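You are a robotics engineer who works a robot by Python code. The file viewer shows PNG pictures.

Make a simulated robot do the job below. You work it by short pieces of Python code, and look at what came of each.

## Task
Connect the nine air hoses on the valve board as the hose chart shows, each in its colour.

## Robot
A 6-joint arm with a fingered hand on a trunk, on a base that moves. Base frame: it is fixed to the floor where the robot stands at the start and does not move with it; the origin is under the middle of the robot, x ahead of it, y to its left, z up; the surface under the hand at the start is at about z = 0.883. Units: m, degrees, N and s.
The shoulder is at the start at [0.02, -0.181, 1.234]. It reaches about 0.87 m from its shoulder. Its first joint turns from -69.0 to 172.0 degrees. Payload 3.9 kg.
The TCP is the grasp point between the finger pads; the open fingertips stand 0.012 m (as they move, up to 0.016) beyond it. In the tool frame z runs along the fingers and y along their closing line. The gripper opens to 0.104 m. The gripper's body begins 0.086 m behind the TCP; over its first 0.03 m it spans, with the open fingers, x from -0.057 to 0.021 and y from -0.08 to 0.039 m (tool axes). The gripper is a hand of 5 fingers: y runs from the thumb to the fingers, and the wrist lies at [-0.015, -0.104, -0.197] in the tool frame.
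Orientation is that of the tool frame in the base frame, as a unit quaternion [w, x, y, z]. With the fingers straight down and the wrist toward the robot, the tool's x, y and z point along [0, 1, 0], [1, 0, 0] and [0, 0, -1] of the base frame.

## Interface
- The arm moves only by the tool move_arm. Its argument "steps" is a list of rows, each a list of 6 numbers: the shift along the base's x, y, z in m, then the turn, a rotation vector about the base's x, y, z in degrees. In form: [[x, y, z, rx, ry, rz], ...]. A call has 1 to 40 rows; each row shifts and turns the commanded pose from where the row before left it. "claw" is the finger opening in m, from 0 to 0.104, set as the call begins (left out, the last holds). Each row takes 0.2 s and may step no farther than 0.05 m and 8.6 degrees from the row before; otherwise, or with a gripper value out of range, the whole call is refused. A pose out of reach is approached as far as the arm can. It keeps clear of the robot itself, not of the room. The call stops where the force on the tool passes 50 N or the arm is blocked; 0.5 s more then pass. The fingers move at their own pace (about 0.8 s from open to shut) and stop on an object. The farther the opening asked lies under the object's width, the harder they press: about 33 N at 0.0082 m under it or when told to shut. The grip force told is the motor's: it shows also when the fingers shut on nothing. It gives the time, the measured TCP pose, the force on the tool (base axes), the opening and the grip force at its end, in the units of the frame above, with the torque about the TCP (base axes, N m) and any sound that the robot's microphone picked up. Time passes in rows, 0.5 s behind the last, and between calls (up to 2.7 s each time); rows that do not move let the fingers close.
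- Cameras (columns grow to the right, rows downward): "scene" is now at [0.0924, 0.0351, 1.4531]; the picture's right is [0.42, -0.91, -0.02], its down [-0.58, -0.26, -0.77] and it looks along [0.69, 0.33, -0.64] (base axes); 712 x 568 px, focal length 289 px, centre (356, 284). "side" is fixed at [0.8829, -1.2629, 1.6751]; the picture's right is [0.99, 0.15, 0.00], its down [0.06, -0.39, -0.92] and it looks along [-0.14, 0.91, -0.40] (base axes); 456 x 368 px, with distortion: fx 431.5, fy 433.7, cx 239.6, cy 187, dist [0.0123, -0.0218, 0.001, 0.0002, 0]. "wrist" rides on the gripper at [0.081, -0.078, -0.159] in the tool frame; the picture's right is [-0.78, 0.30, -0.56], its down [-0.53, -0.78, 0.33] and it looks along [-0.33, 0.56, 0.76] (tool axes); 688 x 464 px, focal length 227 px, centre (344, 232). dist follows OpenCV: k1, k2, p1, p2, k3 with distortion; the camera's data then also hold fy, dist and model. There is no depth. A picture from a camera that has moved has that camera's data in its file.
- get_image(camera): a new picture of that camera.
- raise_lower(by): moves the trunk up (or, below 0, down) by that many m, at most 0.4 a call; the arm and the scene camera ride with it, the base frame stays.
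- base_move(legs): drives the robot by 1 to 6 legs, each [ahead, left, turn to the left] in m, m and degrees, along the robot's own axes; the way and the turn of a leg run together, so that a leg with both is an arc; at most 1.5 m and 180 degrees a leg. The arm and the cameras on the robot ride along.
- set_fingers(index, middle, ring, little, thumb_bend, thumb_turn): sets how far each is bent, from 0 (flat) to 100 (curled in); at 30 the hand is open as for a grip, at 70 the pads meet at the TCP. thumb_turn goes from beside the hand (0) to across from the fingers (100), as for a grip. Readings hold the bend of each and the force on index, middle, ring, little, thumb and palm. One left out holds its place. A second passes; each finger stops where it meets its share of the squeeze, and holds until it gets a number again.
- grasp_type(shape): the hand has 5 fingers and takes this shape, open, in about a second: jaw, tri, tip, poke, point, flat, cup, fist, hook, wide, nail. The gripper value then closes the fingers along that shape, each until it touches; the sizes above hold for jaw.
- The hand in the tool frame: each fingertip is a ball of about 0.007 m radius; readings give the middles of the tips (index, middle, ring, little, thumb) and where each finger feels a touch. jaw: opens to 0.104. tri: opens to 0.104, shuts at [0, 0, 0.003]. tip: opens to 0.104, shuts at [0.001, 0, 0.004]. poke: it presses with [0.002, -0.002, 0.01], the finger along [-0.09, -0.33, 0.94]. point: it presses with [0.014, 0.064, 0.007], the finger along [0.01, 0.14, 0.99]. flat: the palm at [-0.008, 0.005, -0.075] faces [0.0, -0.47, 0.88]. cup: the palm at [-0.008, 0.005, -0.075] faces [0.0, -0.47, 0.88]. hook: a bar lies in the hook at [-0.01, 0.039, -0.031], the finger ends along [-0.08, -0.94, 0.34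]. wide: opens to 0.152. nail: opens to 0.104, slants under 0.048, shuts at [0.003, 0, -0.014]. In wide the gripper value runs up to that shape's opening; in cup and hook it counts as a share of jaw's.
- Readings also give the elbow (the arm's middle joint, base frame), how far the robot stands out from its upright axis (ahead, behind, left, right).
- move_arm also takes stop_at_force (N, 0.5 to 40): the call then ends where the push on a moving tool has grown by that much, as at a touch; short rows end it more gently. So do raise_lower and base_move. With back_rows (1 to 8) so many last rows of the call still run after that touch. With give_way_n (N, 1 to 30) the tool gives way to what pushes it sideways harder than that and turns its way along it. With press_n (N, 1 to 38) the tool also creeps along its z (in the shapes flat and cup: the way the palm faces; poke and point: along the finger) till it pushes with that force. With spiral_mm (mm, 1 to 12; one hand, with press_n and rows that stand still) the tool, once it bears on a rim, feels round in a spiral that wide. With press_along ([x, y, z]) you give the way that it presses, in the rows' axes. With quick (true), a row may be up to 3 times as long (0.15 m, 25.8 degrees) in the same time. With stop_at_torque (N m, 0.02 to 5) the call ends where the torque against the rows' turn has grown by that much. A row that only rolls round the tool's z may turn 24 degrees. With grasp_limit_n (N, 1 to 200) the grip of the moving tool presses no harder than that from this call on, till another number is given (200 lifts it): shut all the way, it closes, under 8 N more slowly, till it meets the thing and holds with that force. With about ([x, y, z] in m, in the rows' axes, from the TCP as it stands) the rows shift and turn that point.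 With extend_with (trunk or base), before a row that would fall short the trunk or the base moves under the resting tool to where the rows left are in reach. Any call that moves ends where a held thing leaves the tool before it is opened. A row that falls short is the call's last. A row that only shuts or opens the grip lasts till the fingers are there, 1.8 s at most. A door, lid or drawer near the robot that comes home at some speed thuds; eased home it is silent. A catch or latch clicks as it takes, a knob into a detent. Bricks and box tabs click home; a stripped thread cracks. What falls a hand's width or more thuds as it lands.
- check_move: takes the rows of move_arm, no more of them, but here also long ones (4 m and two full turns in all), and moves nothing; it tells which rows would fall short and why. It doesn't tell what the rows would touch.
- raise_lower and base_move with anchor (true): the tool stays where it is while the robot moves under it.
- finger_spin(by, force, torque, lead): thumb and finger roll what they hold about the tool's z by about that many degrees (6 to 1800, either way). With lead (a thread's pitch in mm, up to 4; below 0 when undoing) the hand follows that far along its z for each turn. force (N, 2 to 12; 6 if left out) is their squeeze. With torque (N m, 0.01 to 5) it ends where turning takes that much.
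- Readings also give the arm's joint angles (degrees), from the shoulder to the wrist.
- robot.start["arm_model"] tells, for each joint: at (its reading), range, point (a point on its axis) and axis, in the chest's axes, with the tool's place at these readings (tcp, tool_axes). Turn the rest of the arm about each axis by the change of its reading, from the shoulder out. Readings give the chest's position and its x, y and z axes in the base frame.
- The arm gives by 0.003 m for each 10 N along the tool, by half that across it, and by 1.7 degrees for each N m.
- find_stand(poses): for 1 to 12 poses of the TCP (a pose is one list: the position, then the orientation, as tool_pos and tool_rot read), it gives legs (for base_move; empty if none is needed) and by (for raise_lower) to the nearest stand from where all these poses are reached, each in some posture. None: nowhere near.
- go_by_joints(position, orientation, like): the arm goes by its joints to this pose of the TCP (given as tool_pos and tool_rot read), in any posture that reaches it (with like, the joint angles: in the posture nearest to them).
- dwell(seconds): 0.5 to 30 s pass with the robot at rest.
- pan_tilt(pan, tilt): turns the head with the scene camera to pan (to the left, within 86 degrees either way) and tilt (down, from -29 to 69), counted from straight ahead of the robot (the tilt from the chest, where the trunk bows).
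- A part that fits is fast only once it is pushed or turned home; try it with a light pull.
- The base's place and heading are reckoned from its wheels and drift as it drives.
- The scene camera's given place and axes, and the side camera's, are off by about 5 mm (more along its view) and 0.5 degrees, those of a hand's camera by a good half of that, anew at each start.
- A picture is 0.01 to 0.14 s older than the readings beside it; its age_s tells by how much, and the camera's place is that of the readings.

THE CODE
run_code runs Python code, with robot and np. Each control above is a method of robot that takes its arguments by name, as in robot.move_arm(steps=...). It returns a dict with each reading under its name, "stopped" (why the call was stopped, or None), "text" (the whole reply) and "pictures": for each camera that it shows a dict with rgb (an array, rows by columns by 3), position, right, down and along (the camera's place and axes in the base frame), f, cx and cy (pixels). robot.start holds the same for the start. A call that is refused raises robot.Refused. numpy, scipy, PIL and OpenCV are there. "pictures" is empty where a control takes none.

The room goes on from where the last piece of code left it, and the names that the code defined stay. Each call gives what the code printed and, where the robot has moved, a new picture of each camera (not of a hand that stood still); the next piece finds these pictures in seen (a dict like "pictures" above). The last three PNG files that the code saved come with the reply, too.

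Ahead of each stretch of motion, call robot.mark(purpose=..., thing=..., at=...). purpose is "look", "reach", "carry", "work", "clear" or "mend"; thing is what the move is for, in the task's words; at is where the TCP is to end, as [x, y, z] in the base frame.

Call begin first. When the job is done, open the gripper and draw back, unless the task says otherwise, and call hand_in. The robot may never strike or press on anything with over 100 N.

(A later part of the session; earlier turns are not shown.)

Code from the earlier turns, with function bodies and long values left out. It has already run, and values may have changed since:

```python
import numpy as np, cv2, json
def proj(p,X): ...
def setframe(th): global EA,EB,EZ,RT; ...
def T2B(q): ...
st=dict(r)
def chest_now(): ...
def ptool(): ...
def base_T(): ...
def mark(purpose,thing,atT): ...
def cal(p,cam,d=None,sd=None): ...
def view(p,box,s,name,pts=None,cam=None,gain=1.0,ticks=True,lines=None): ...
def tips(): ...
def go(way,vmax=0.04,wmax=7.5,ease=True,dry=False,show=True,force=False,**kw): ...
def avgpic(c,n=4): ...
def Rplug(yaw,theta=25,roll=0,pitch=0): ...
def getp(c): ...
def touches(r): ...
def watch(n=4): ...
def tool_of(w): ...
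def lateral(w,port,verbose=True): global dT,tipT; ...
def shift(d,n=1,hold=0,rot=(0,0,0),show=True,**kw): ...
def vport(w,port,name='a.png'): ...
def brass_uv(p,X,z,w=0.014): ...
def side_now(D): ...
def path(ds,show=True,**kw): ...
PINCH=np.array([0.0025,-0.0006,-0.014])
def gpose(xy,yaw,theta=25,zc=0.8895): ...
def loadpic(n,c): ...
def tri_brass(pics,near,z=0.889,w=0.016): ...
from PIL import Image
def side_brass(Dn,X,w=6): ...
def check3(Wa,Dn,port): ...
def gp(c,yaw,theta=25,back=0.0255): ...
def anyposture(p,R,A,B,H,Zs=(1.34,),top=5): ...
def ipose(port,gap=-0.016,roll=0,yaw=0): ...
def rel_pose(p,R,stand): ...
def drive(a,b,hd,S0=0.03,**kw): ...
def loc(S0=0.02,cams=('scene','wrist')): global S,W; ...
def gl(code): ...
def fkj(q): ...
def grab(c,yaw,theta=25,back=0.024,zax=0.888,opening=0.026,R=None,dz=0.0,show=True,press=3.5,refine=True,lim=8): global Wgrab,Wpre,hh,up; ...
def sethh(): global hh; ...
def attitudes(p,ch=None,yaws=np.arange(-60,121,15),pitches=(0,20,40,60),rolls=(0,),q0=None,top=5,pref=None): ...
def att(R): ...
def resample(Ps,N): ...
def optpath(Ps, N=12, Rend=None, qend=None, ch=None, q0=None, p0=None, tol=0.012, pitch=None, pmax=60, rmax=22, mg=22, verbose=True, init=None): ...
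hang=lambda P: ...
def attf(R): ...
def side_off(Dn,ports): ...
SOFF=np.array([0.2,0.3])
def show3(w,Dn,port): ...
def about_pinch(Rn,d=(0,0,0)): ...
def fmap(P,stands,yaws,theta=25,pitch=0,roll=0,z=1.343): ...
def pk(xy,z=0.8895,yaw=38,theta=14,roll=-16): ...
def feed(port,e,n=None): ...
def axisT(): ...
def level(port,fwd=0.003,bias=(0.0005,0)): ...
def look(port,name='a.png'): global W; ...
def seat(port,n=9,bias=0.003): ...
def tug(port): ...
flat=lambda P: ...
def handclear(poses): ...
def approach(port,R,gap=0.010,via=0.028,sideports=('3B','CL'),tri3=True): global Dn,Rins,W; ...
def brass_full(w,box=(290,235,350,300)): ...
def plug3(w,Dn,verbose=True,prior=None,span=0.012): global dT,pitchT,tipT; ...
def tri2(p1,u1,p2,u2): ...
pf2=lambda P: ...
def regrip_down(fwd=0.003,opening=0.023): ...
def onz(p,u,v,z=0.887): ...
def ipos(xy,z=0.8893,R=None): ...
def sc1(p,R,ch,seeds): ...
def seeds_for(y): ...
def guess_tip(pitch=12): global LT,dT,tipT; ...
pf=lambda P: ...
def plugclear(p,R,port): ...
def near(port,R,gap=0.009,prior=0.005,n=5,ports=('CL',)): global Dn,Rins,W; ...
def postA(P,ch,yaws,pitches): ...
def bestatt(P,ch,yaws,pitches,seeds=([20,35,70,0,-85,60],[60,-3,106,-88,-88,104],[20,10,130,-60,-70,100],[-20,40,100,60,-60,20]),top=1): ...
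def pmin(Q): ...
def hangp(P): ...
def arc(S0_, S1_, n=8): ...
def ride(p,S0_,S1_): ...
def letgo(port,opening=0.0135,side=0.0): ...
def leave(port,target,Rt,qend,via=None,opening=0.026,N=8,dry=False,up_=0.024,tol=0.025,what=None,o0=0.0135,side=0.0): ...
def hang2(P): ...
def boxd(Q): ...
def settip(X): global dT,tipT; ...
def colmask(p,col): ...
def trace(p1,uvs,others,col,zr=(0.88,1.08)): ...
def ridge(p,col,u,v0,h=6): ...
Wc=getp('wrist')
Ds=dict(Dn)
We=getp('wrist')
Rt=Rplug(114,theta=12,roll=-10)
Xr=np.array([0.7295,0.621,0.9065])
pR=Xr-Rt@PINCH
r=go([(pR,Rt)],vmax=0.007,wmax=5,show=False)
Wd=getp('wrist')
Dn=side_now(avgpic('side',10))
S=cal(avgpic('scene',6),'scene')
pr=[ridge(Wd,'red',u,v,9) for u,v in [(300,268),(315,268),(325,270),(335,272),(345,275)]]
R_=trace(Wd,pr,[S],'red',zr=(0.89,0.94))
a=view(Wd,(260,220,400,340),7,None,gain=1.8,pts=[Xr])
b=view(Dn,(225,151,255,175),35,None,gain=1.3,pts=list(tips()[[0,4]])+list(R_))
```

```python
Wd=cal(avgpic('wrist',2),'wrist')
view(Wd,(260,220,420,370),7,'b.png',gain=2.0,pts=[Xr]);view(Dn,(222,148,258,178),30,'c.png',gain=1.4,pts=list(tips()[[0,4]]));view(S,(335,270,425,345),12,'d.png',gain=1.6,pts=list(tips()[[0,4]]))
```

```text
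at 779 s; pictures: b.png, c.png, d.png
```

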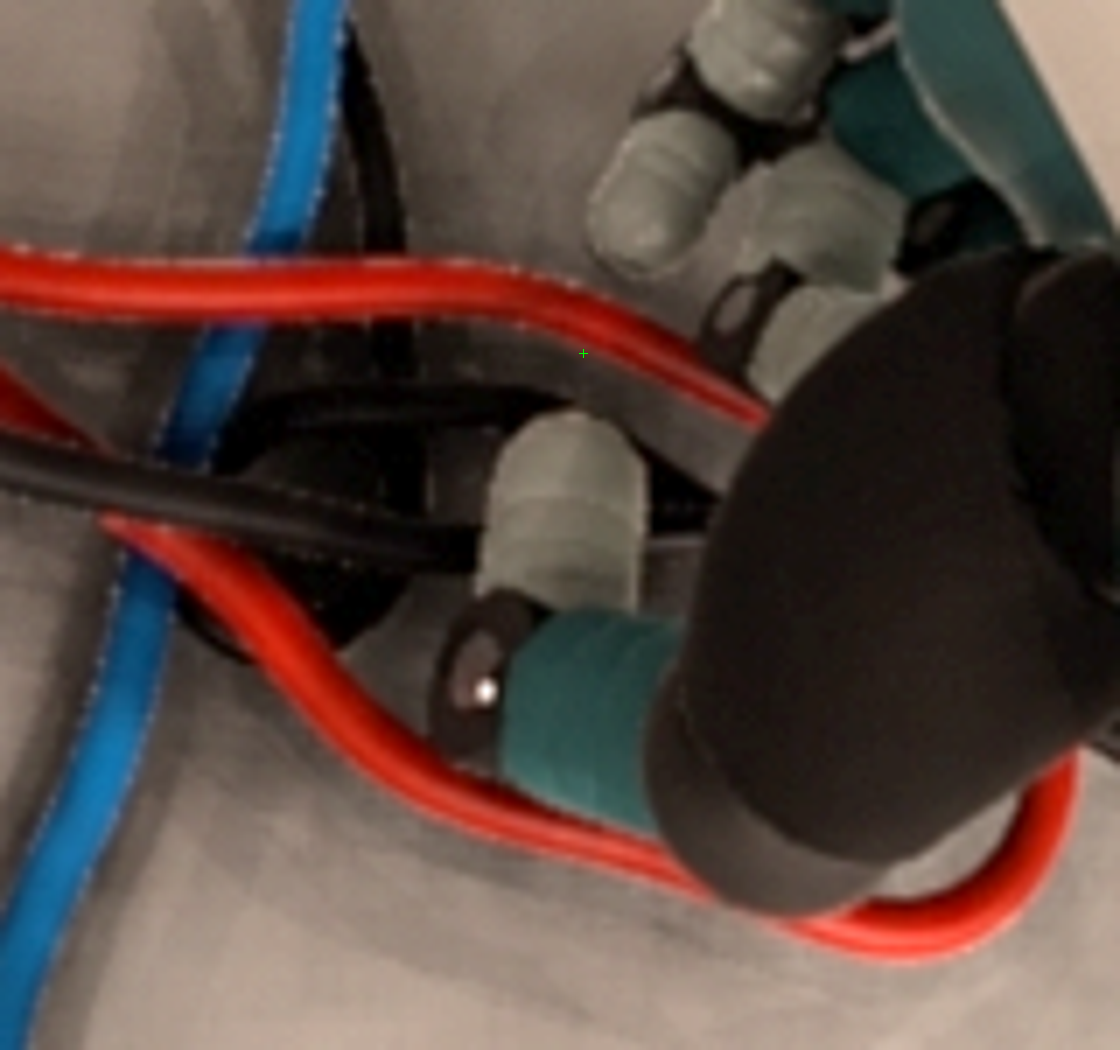

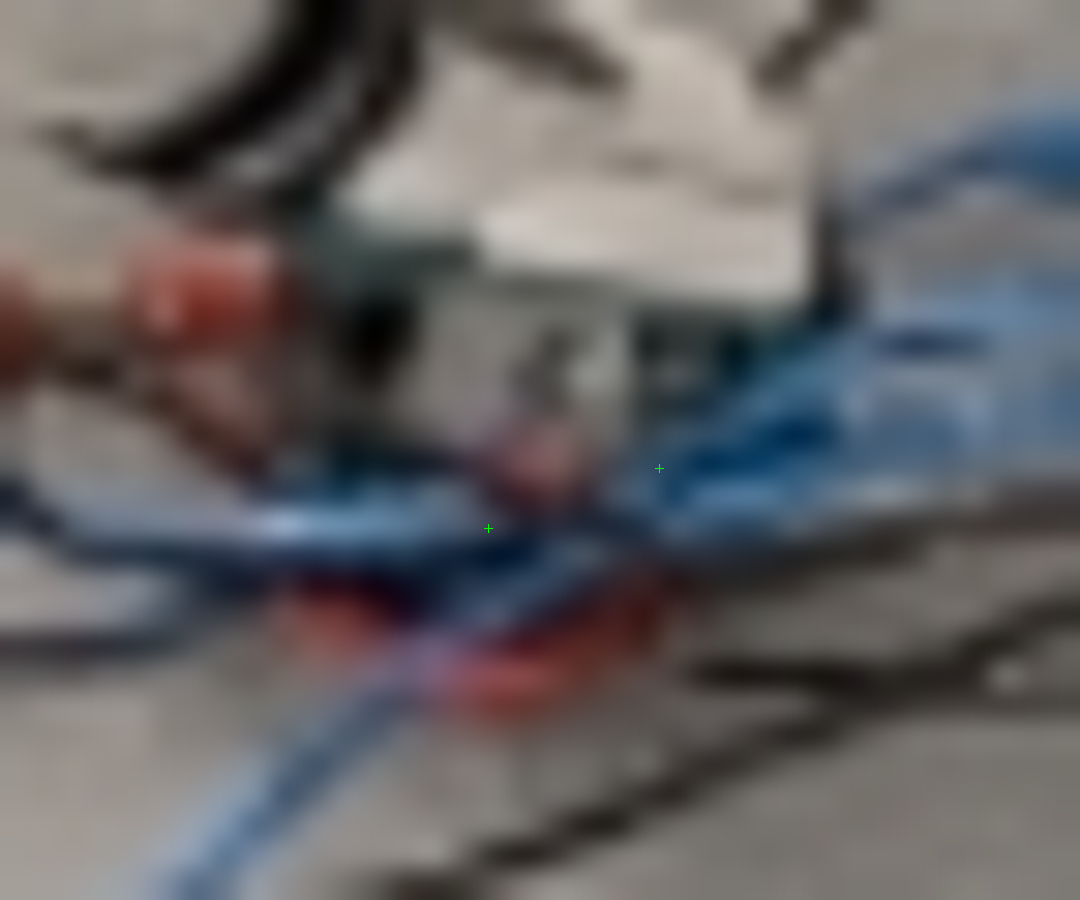

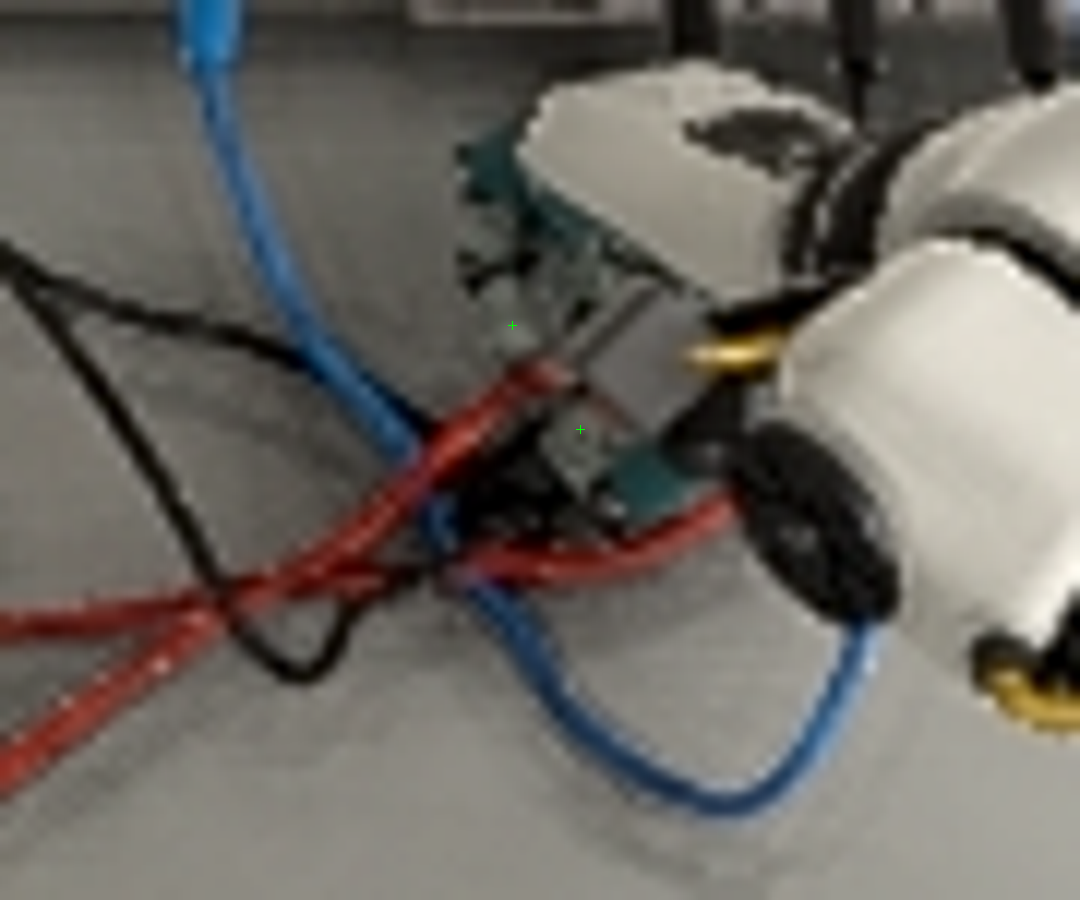

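```python
print(trace(Wd,[(325,262.7),(335,264.4),(315,262)],[side_now(avgpic('side',6))],'red',zr=(0.895,0.94)))
Rt=Rplug(114,theta=12,roll=2);Xr=np.array([0.731,0.6215,0.9035]);pR=Xr-Rt@PINCH
r=go([(pR,Rt)],vmax=0.007,wmax=6,show=False)
Wd=getp('wrist');print(st['finger forces'],tips()[[0,4]])
r=path([[0,0,0]]*4,claw=0,grasp_limit_n=8);We=getp('wrist');print(touches(r))
Image.fromarray(np.hstack([view(w,(260,220,400,340),6,None,gain=1.8,pts=[Xr]) for w in (Wd,We)])).save('a.png')
```

```text
(325, 262.7) [0.724 0.636 0.903] 0.27
(335, 264.4) [0.725 0.629 0.91 ] 0.27
(315, 262) [0.719 0.641 0.902] 0.1
[[0.7241 0.6356 0.9035]
 [0.7253 0.6288 0.9098]
 [0.7189 0.6414 0.9017]]
[0.0, 0.0, 0.1, 0.0, 0.0, 0.1] [[0.7462 0.6299 0.9008]
 [0.7139 0.6152 0.9037]]
t 782.5 stop None T [0.7289 0.6232 0.8863] F [0.2731 0.6522 1.3   ] M [-0.0316 -0.0021  0.    ] gap 0.0 gf 7.9 ff [0.0, 0.0, 0.1, 0.1, 0.0, 0.1] q [2.7, 38.8, 0.0, 92.1, 40.5, -57.8, 17.4]
{'mean force': [0.34, 0.01, 1.2], "joints allow a turn about the tool's z of": [140.0, -80.0]}
[]
at 782 s; pictures: scene, wrist, side, a.png
```

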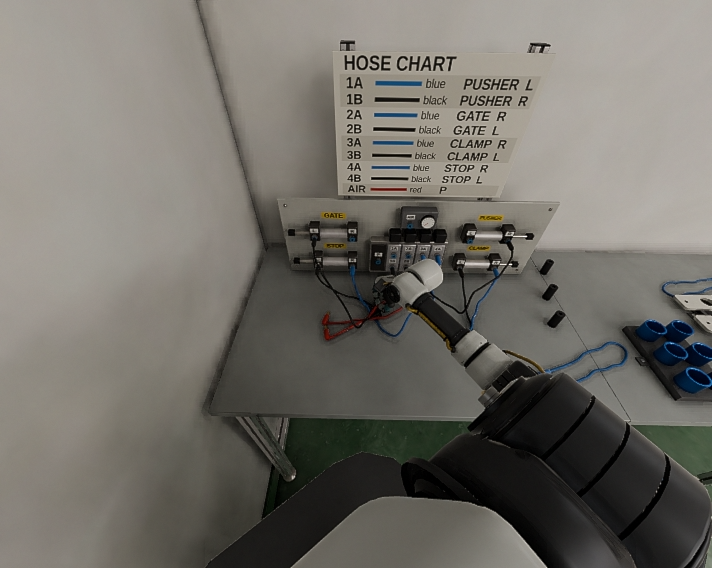

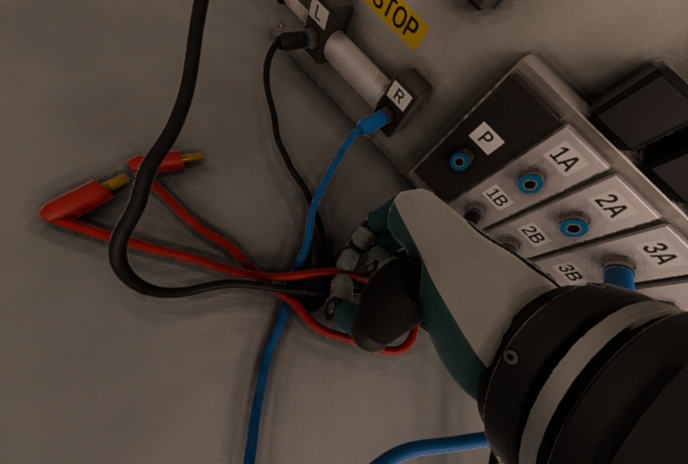

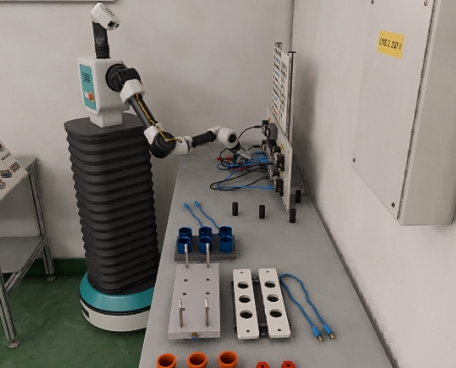

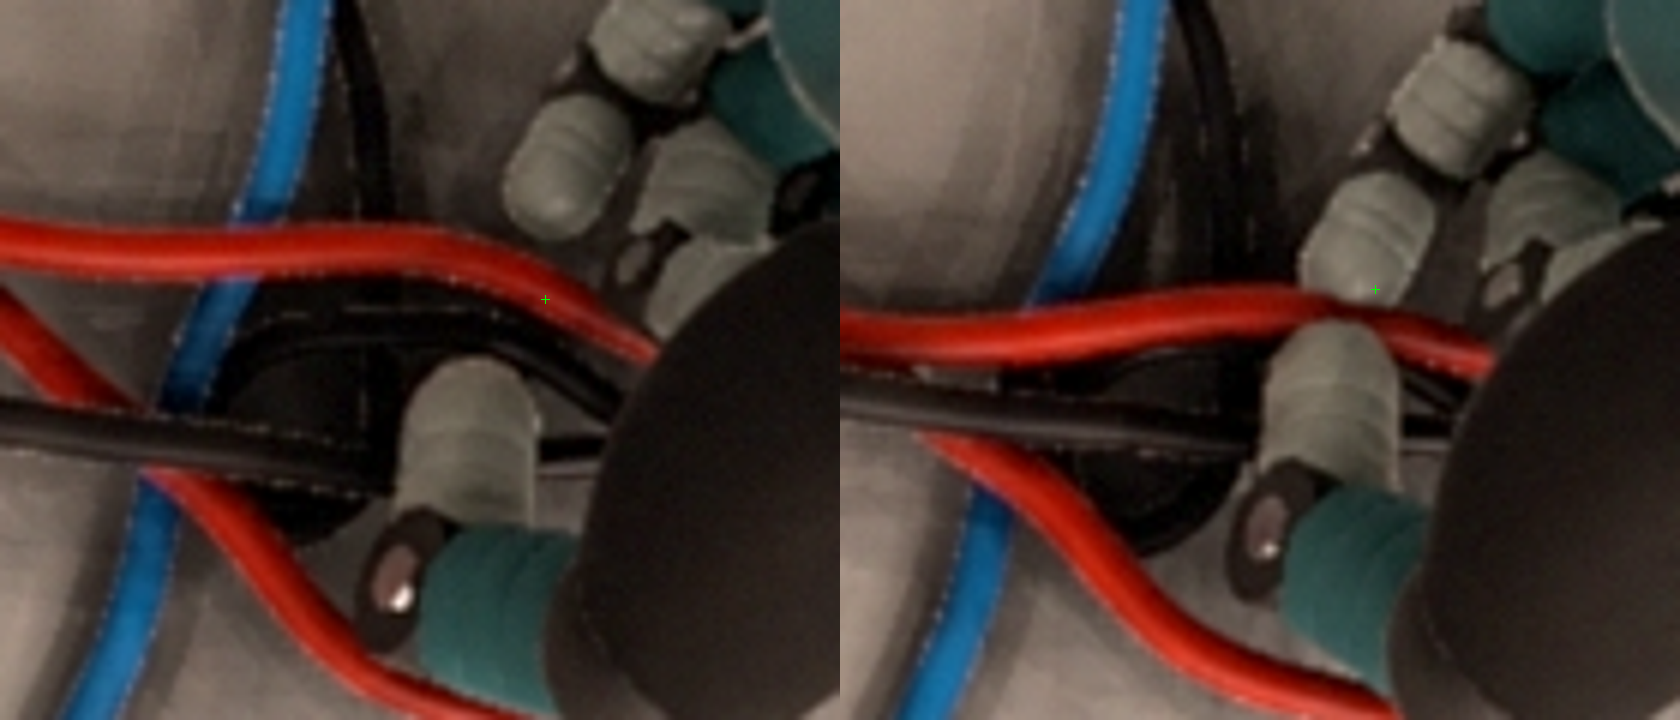

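```python
print(st['fingertips'])
mark('carry','red hose',np.array([0.69,0.58,1.42]))
r=path([[0,0,0.006],[0,0,0.01],[0,-0.001,0.012],[0,-0.002,0.014]]);Wf=getp('wrist')
view(Wf,(160,160,460,400),4,'a.png',gain=1.8)
```

```text
[[0.0036, 0.0043, -0.0128], [-0.0074, -0.003, -0.0587], [-0.0243, -0.0065, -0.0649], [-0.0364, -0.0074, -0.0702], [0.0021, -0.0128, -0.0146]]
t 783.7 stop None T [0.7301 0.6217 0.9297] F [ 0.1935 -0.0504  0.1   ] M [ 0.0072 -0.0122  0.    ] gap 0.0 gf 7.7 ff [0.0, 0.0, 0.0, 0.1, 0.1, 0.0] q [1.7, 44.4, 0.0, 98.4, 43.2, -61.1, 22.7]
{"joints allow a turn about the tool's z of": [110.0, -90.0]}
at 784 s; pictures: scene, wrist, side, a.png
```

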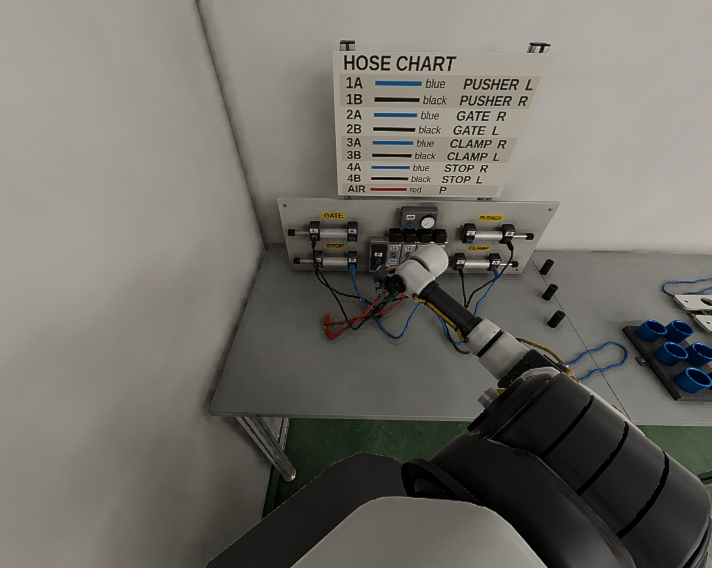

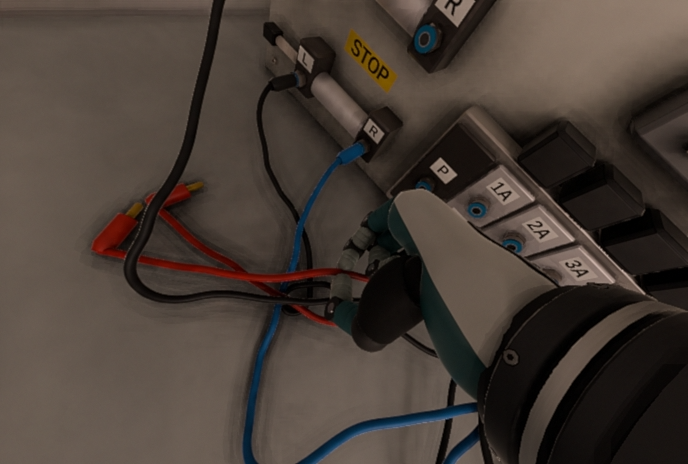

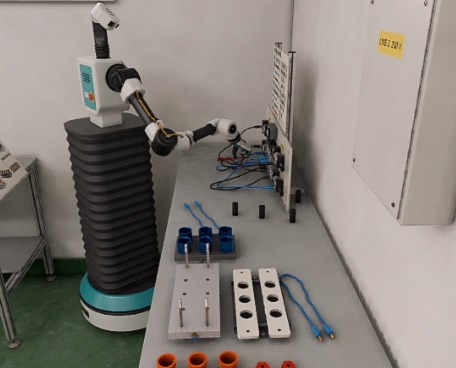

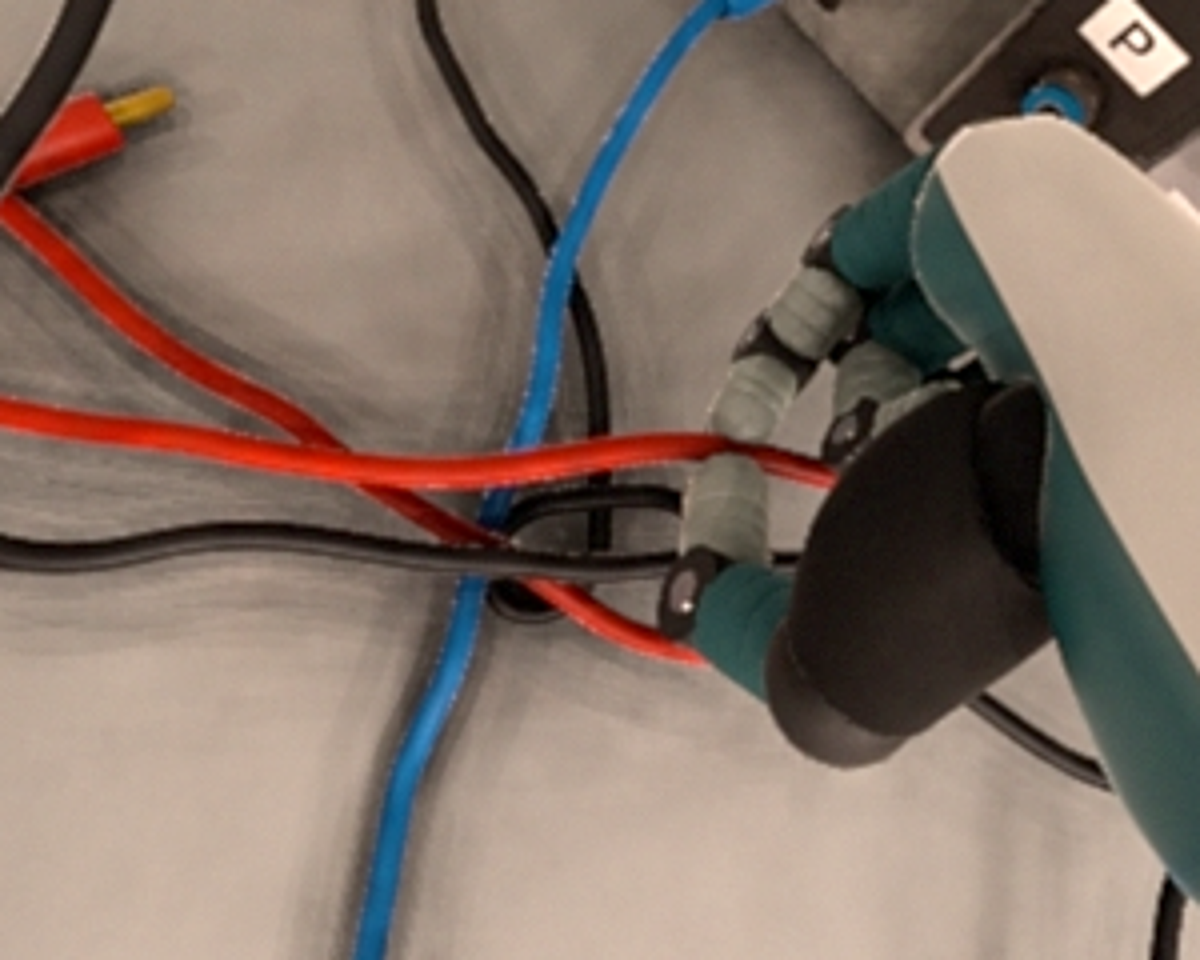

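```python
def housing(Q,ch=None):
    cp,C=ch or chest_now();out=[]
    for q in Q:
        p,R,pts,axs=fkj(q);P=pts@C.T+cp;out.append(2*P[4]-P[5])
    return np.array(out)
pit=lambda P:np.clip((P[2]-0.97)/0.3,0,1)*40
wayR,QR_=optpath([(0.725,0.59,1.08),(0.70,0.575,1.25),(0.665,0.59,1.42)],N=10,pitch=pit,wp=4,tol=0.012,rmax=18,verbose=True)
print(housing(QR_).round(2));go(wayR,dry=True)
```

```text
[0.73  0.614 0.978] [114  -2  10] [  8  53  94  65 -68  23] off 0.007 clr 0.28
[0.728 0.602 1.029] [118   7  16] [ 13  60  89  82 -74  22] off 0.003 clr 0.3
[0.725 0.591 1.08 ] [122  14  17] [ 17  64  85  94 -80  20] off 0.001 clr 0.32
[0.718 0.586 1.129] [127  21  16] [ 21  68  81 105 -85  17] off 0.001 clr 0.33
[0.711 0.581 1.177] [131  28  14] [ 26  70  78 114 -89  16] off 0.0 clr 0.34
[0.704 0.579 1.226] [135  34  10] [ 30  72  74 122 -92  15] off 0.002 clr 0.35
[0.697 0.58  1.274] [138  39   4] [ 35  73  72 129 -95  15] off 0.003 clr 0.35
[0.687 0.584 1.323] [141  40  -3] [ 40  73  72 133 -96  15] off 0.003 clr 0.36
[0.677 0.588 1.372] [144  40 -10] [ 45  73  73 137 -95  14] off 0.003 clr 0.36
[0.665 0.59  1.42 ] [145  40 -18] [ 51  73  73 140 -95  14] off 0.0 clr 0.36
[[0.69 0.47 1.21]
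 [0.72 0.44 1.26]
 [0.74 0.41 1.29]
 [0.76 0.38 1.32]
 [0.77 0.36 1.34]
 [0.77 0.34 1.36]
 [0.78 0.33 1.38]
 [0.77 0.33 1.4 ]
 [0.77 0.33 1.43]
 [0.76 0.33 1.46]]
rows 15 err 0.0 qmin [  4.  45.  72.  47. -95.  14.] qmax [ 51.  73.  97. 140. -63.  22.] qend [ 51.  73.  73. 140. -95.  14.] step 12.0 elbow minz 1.11 wrist max a,b 0.769 0.526
    hand a<=0.822 (end 0.781) z>=0.947 b<=0.645 | cam a<=0.750
at 784 s; pictures: scene, wrist, side
```

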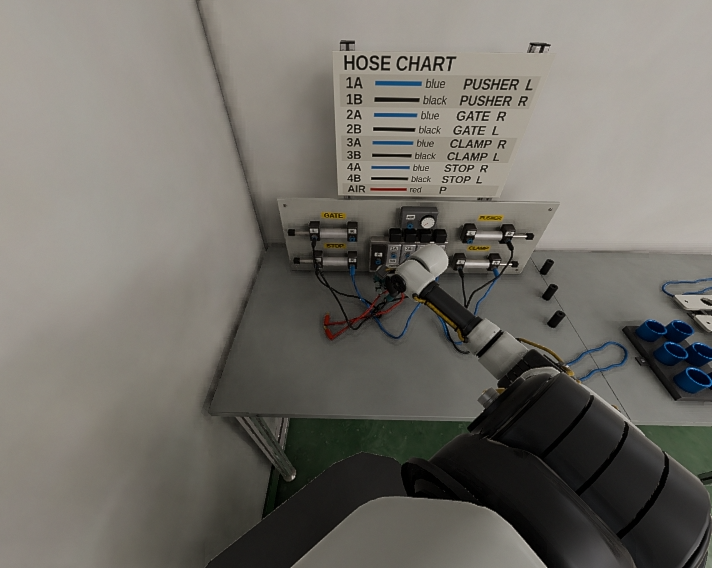

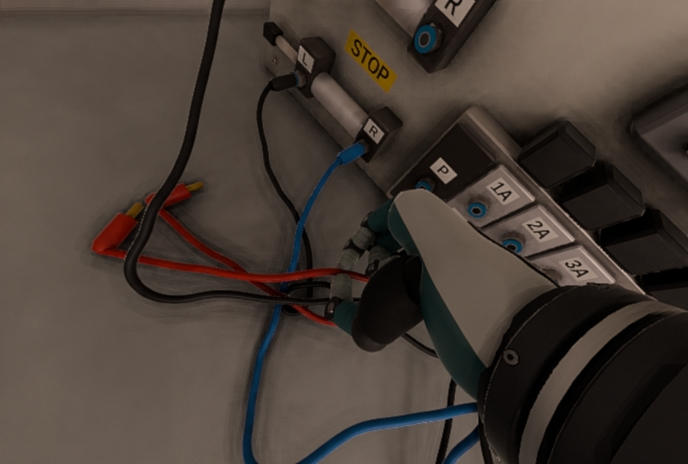

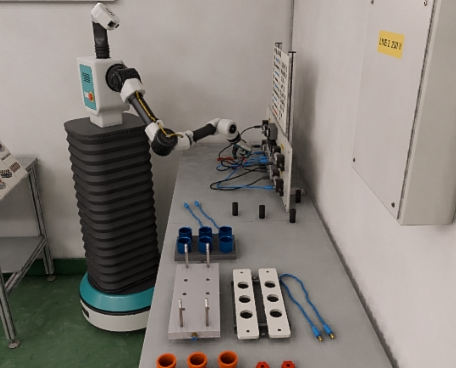

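```python
r=go(wayR[:6],vmax=0.025,wmax=5)
S=getp('scene');view(S,(290,150,490,370),5,'a.png',gain=1.5)
```

```text
rows 15 err 0.0 qmin [  3.  44.  74.  45. -93.  15.] qmax [ 30.  71.  97. 121. -62.  23.] qend [ 30.  71.  74. 121. -93.  15.] step 8.0 elbow minz 1.106 wrist max a,b 0.769 0.528
    hand a<=0.822 (end 0.812) z>=0.944 b<=0.646 | cam a<=0.751
t 787.8 stop None T [0.7052 0.5779 1.2237] F [-0.6774  0.1764 -0.5   ] M [-0.0122 -0.0072  0.    ] gap 0.0 gf 8.3 ff [0.1, 0.0, 0.0, 0.0, 0.0, 0.0] q [28.1, 73.4, 0.0, 75.2, 124.0, -91.0, 14.6]
{"joints allow a turn about the tool's z of": [40.0, -40.0]}
at 789 s; pictures: scene, wrist, side, a.png
```

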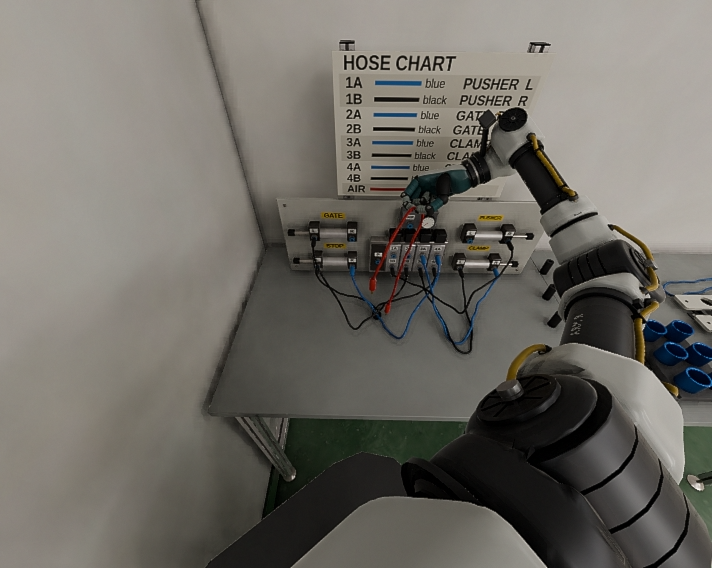

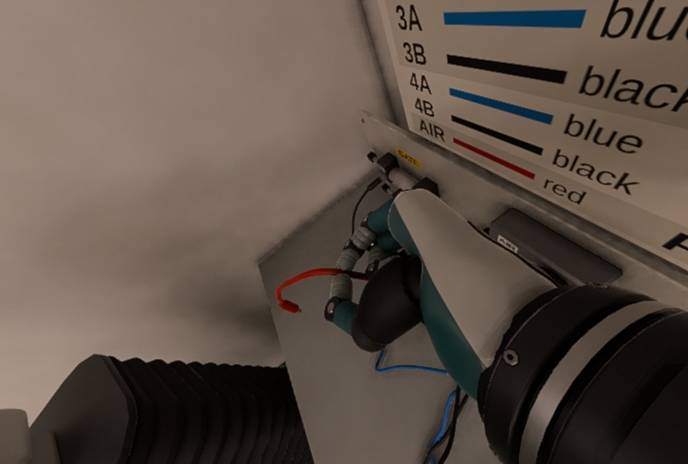

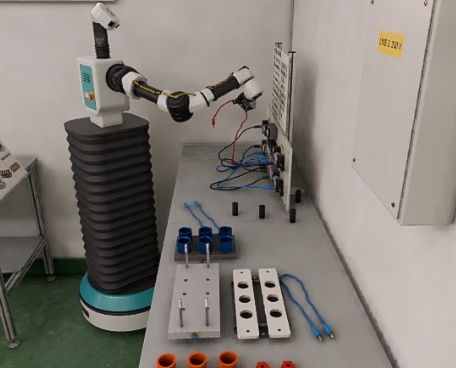

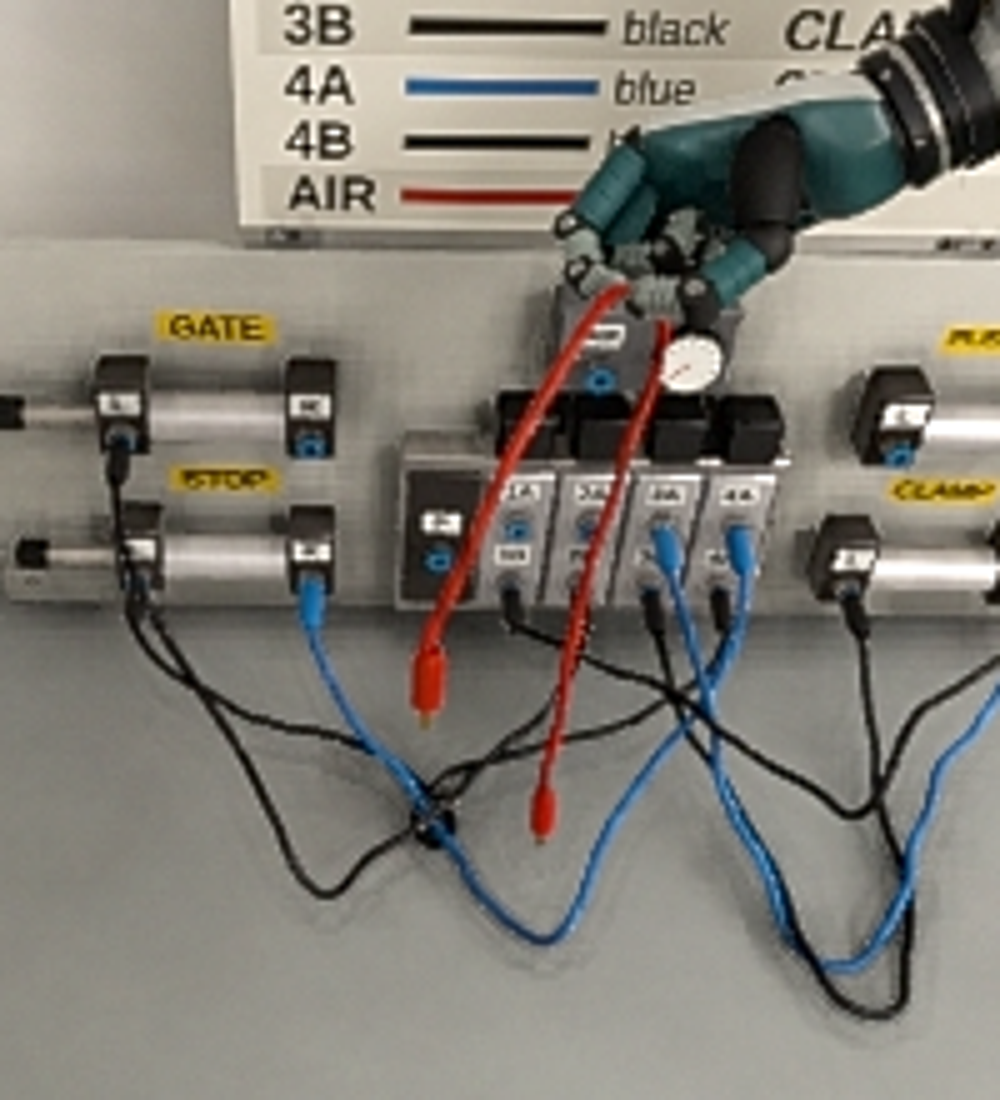

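```python
S=getp('scene');Dn=side_now(avgpic('side',2))
a=view(Dn,(195,85,275,175),10,None,gain=1.3);b=view(S,(350,190,450,340),6,None,gain=1.5);Image.fromarray(np.hstack([a,b])).save('a.png')
bs=base_T()
for P in [(0.60,0.50,0.895),(0.60,0.58,0.895),(0.56,0.62,0.895),(0.58,0.62,1.0),(0.56,0.72,1.12),(0.55,0.85,0.876),(0.52,0.80,0.876),(0.50,0.70,0.876)]:
    fmap(P,[bs],range(40,190,10))
```

```text
P [0.6   0.5   0.895] th 25
                      40  50  60  70  80  90 100 110 120 130 140 150 160 170 180
(0.1, 0.69, 36.51)    25  20   9   .   .   .   .   .   .   .   0   8  16  22  28
P [0.6   0.58  0.895] th 25
                      40  50  60  70  80  90 100 110 120 130 140 150 160 170 180
(0.1, 0.69, 36.51)    27  25  25  25  26  21  11   4   0   5  15  21  27  32  27
P [0.56  0.62  0.895] th 25
                      40  50  60  70  80  90 100 110 120 130 140 150 160 170 180
(0.1, 0.69, 36.51)    -1  15  21  20  20  21  22  18  13  13  19  24  29  34  32
P [0.58 0.62 1.  ] th 25
                      40  50  60  70  80  90 100 110 120 130 140 150 160 170 180
(0.1, 0.69, 36.51)    12   8   6   5   .   .   .   .   .   .   .   . -10  12  23
P [0.56 0.72 1.12] th 25
                      40  50  60  70  80  90 100 110 120 130 140 150 160 170 180
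(0.1, 0.69, 36.51)     .   . -15 -15   .   .   .   .   .   .   .   .  18  23  18
P [0.55  0.85  0.876] th 25
                      40  50  60  70  80  90 100 110 120 130 140 150 160 170 180
(0.1, 0.69, 36.51)     .   .   .   . -15 -15 -15 -15 -15   0  11  19  23  25  19
P [0.52  0.8   0.876] th 25
                      40  50  60  70  80  90 100 110 120 130 140 150 160 170 180
(0.1, 0.69, 36.51)     .   .   .   . -15 -15 -15 -15   1  19  31  34  33  26  19
P [0.5   0.7   0.876] th 25
                      40  50  60  70  80  90 100 110 120 130 140 150 160 170 180
(0.1, 0.69, 36.51)   -15 -15 -15 -15 -15   0  18  18  19  20  23  26  29  33  29
at 794 s; pictures: a.png
```

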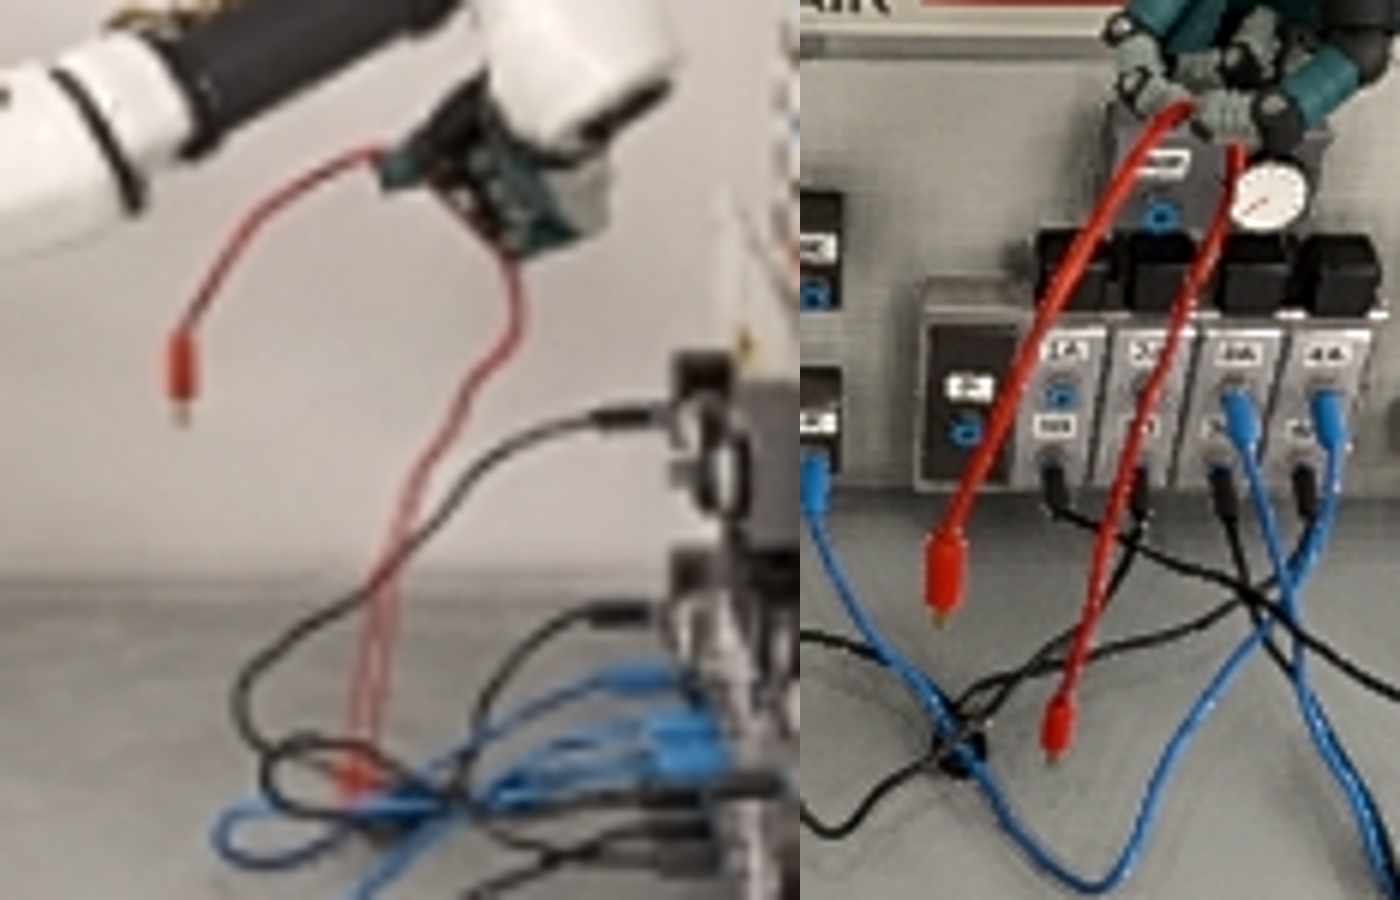

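```python
print(tri2(Dn,(213,127),S,(373,294)),tri2(Dn,(230.5,164),S,(392,317)),ptool())
pit=lambda P:np.clip((P[2]-0.93)/0.25,0,1)*40
Rend=Rplug(155,theta=15,roll=8);pe=np.array([0.675,0.585,0.94]);se,qe=sc1(pe,Rend,chest_now(),[[10,55,85,90,-75,-20]]);print(se,qe)
wayR,QR_=optpath([(0.66,0.65,1.30),(0.59,0.745,1.28),(0.575,0.765,1.20),(0.62,0.68,1.06),pe],N=14,Rend=Rend,qend=qe,pitch=pit,wp=4,tol=0.012,rmax=15,verbose=True)
print(housing(QR_).round(2).max(0));go(wayR,dry=True)
```

```text
(array([0.594 , 0.6544, 1.0956]), np.float64(0.0023771611532558286)) (array([0.6729, 0.5917, 0.9204]), np.float64(0.01111078968767558)) [0.7052 0.5779 1.2237]
39.68547158008232 [  4.6093  54.62    91.7543  79.5426 -75.3145 -23.4402]
[0.685 0.611 1.258] [140  39   5] [ 32  71  78 128 -92  17] off 0.002 clr 0.35
[0.667 0.64  1.287] [145  40   1] [ 35  68  81 130 -92  18] off 0.002 clr 0.34
[0.643 0.673 1.295] [151  40  -3] [ 37  64  86 130 -91  19] off 0.001 clr 0.33
[0.616 0.71  1.289] [156  40  -6] [ 37  59  91 130 -90  18] off 0.001 clr 0.31
[0.591 0.743 1.276] [160  40  -9] [ 35  54  95 128 -89  17] off 0.004 clr 0.29
[0.581 0.757 1.236] [161  40  -8] [ 31  51  96 125 -89  15] off 0.001 clr 0.27
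[0.578 0.757 1.193] [161  40  -6] [ 27  49  96 122 -88  12] off 0.003 clr 0.27
[0.589 0.739 1.153] [159  36  -3] [ 23  51  95 118 -88   9] off 0.002 clr 0.27
[0.602 0.715 1.116] [157  30   0] [ 20  53  95 113 -88   4] off 0.001 clr 0.28
[0.615 0.691 1.078] [156  24   2] [ 17  54  94 108 -87   0] off 0.001 clr 0.28
[0.629 0.666 1.043] [154  18   4] [ 14  55  92 103 -85  -5] off 0.001 clr 0.29
[0.644 0.64  1.008] [152  12   6] [ 11  56  90  98 -83 -10] off 0.001 clr 0.29
[0.658 0.614 0.972] [152   4   7] [  8  55  90  90 -80 -15] off 0.003 clr 0.29
[0.675 0.585 0.94 ] [155 -10   8] [  5  55  92  80 -75 -23] off 0.0 clr 0.28
[0.77 0.55 1.38]
rows 19 err 0.0 qmin [  5.  50.  74.  80. -93. -23.] qmax [ 37.  71.  96. 130. -75.  18.] qend [  5.  55.  92.  80. -75. -23.] step 6.0 elbow minz 1.153 wrist max a,b 0.769 0.588
    hand a<=0.809 (end 0.769) z>=0.948 b<=0.797 | cam a<=0.750
at 797 s; pictures: scene, wrist, side
```

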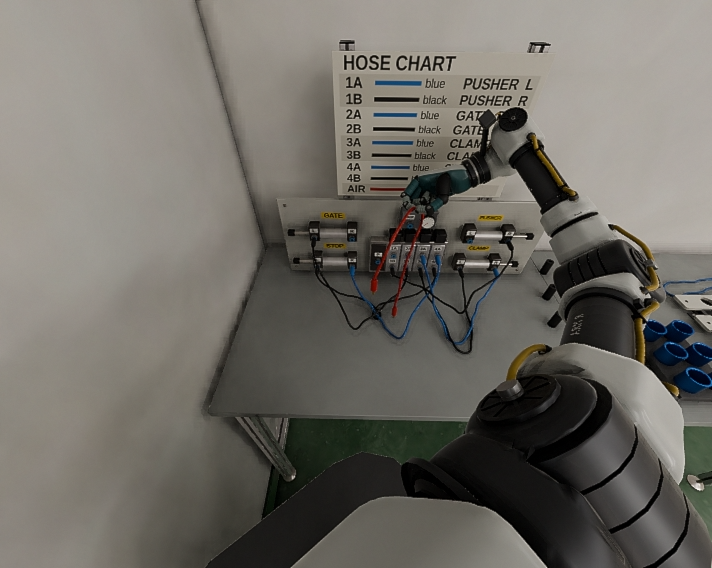

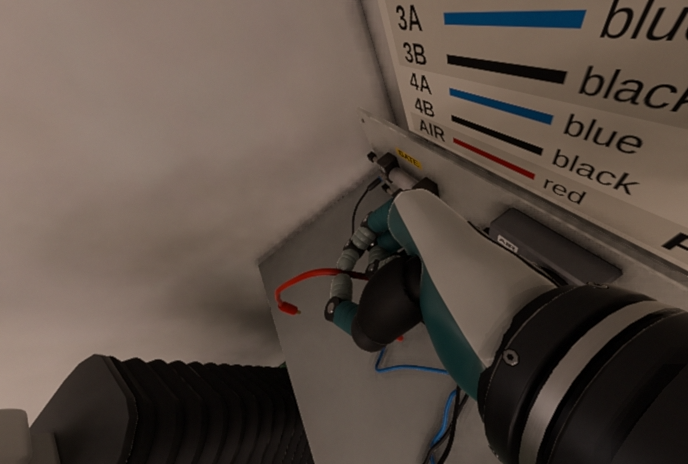

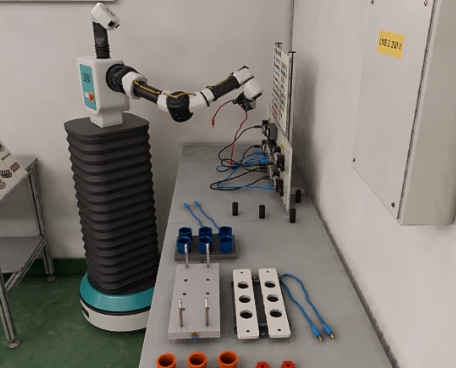

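```python
mark('carry','red hose',pe)
r=go(wayR[:11],vmax=0.03,wmax=5,show=False)
S=getp('scene');Dn=side_now(avgpic('side',1))
a=view(Dn,(175,100,265,190),10,None,gain=1.3);b=view(S,(280,250,430,400),6,None,gain=1.5);Image.fromarray(np.hstack([a,b])).save('a.png')
```

```text
at 804 s; pictures: scene, wrist, side, a.png
```

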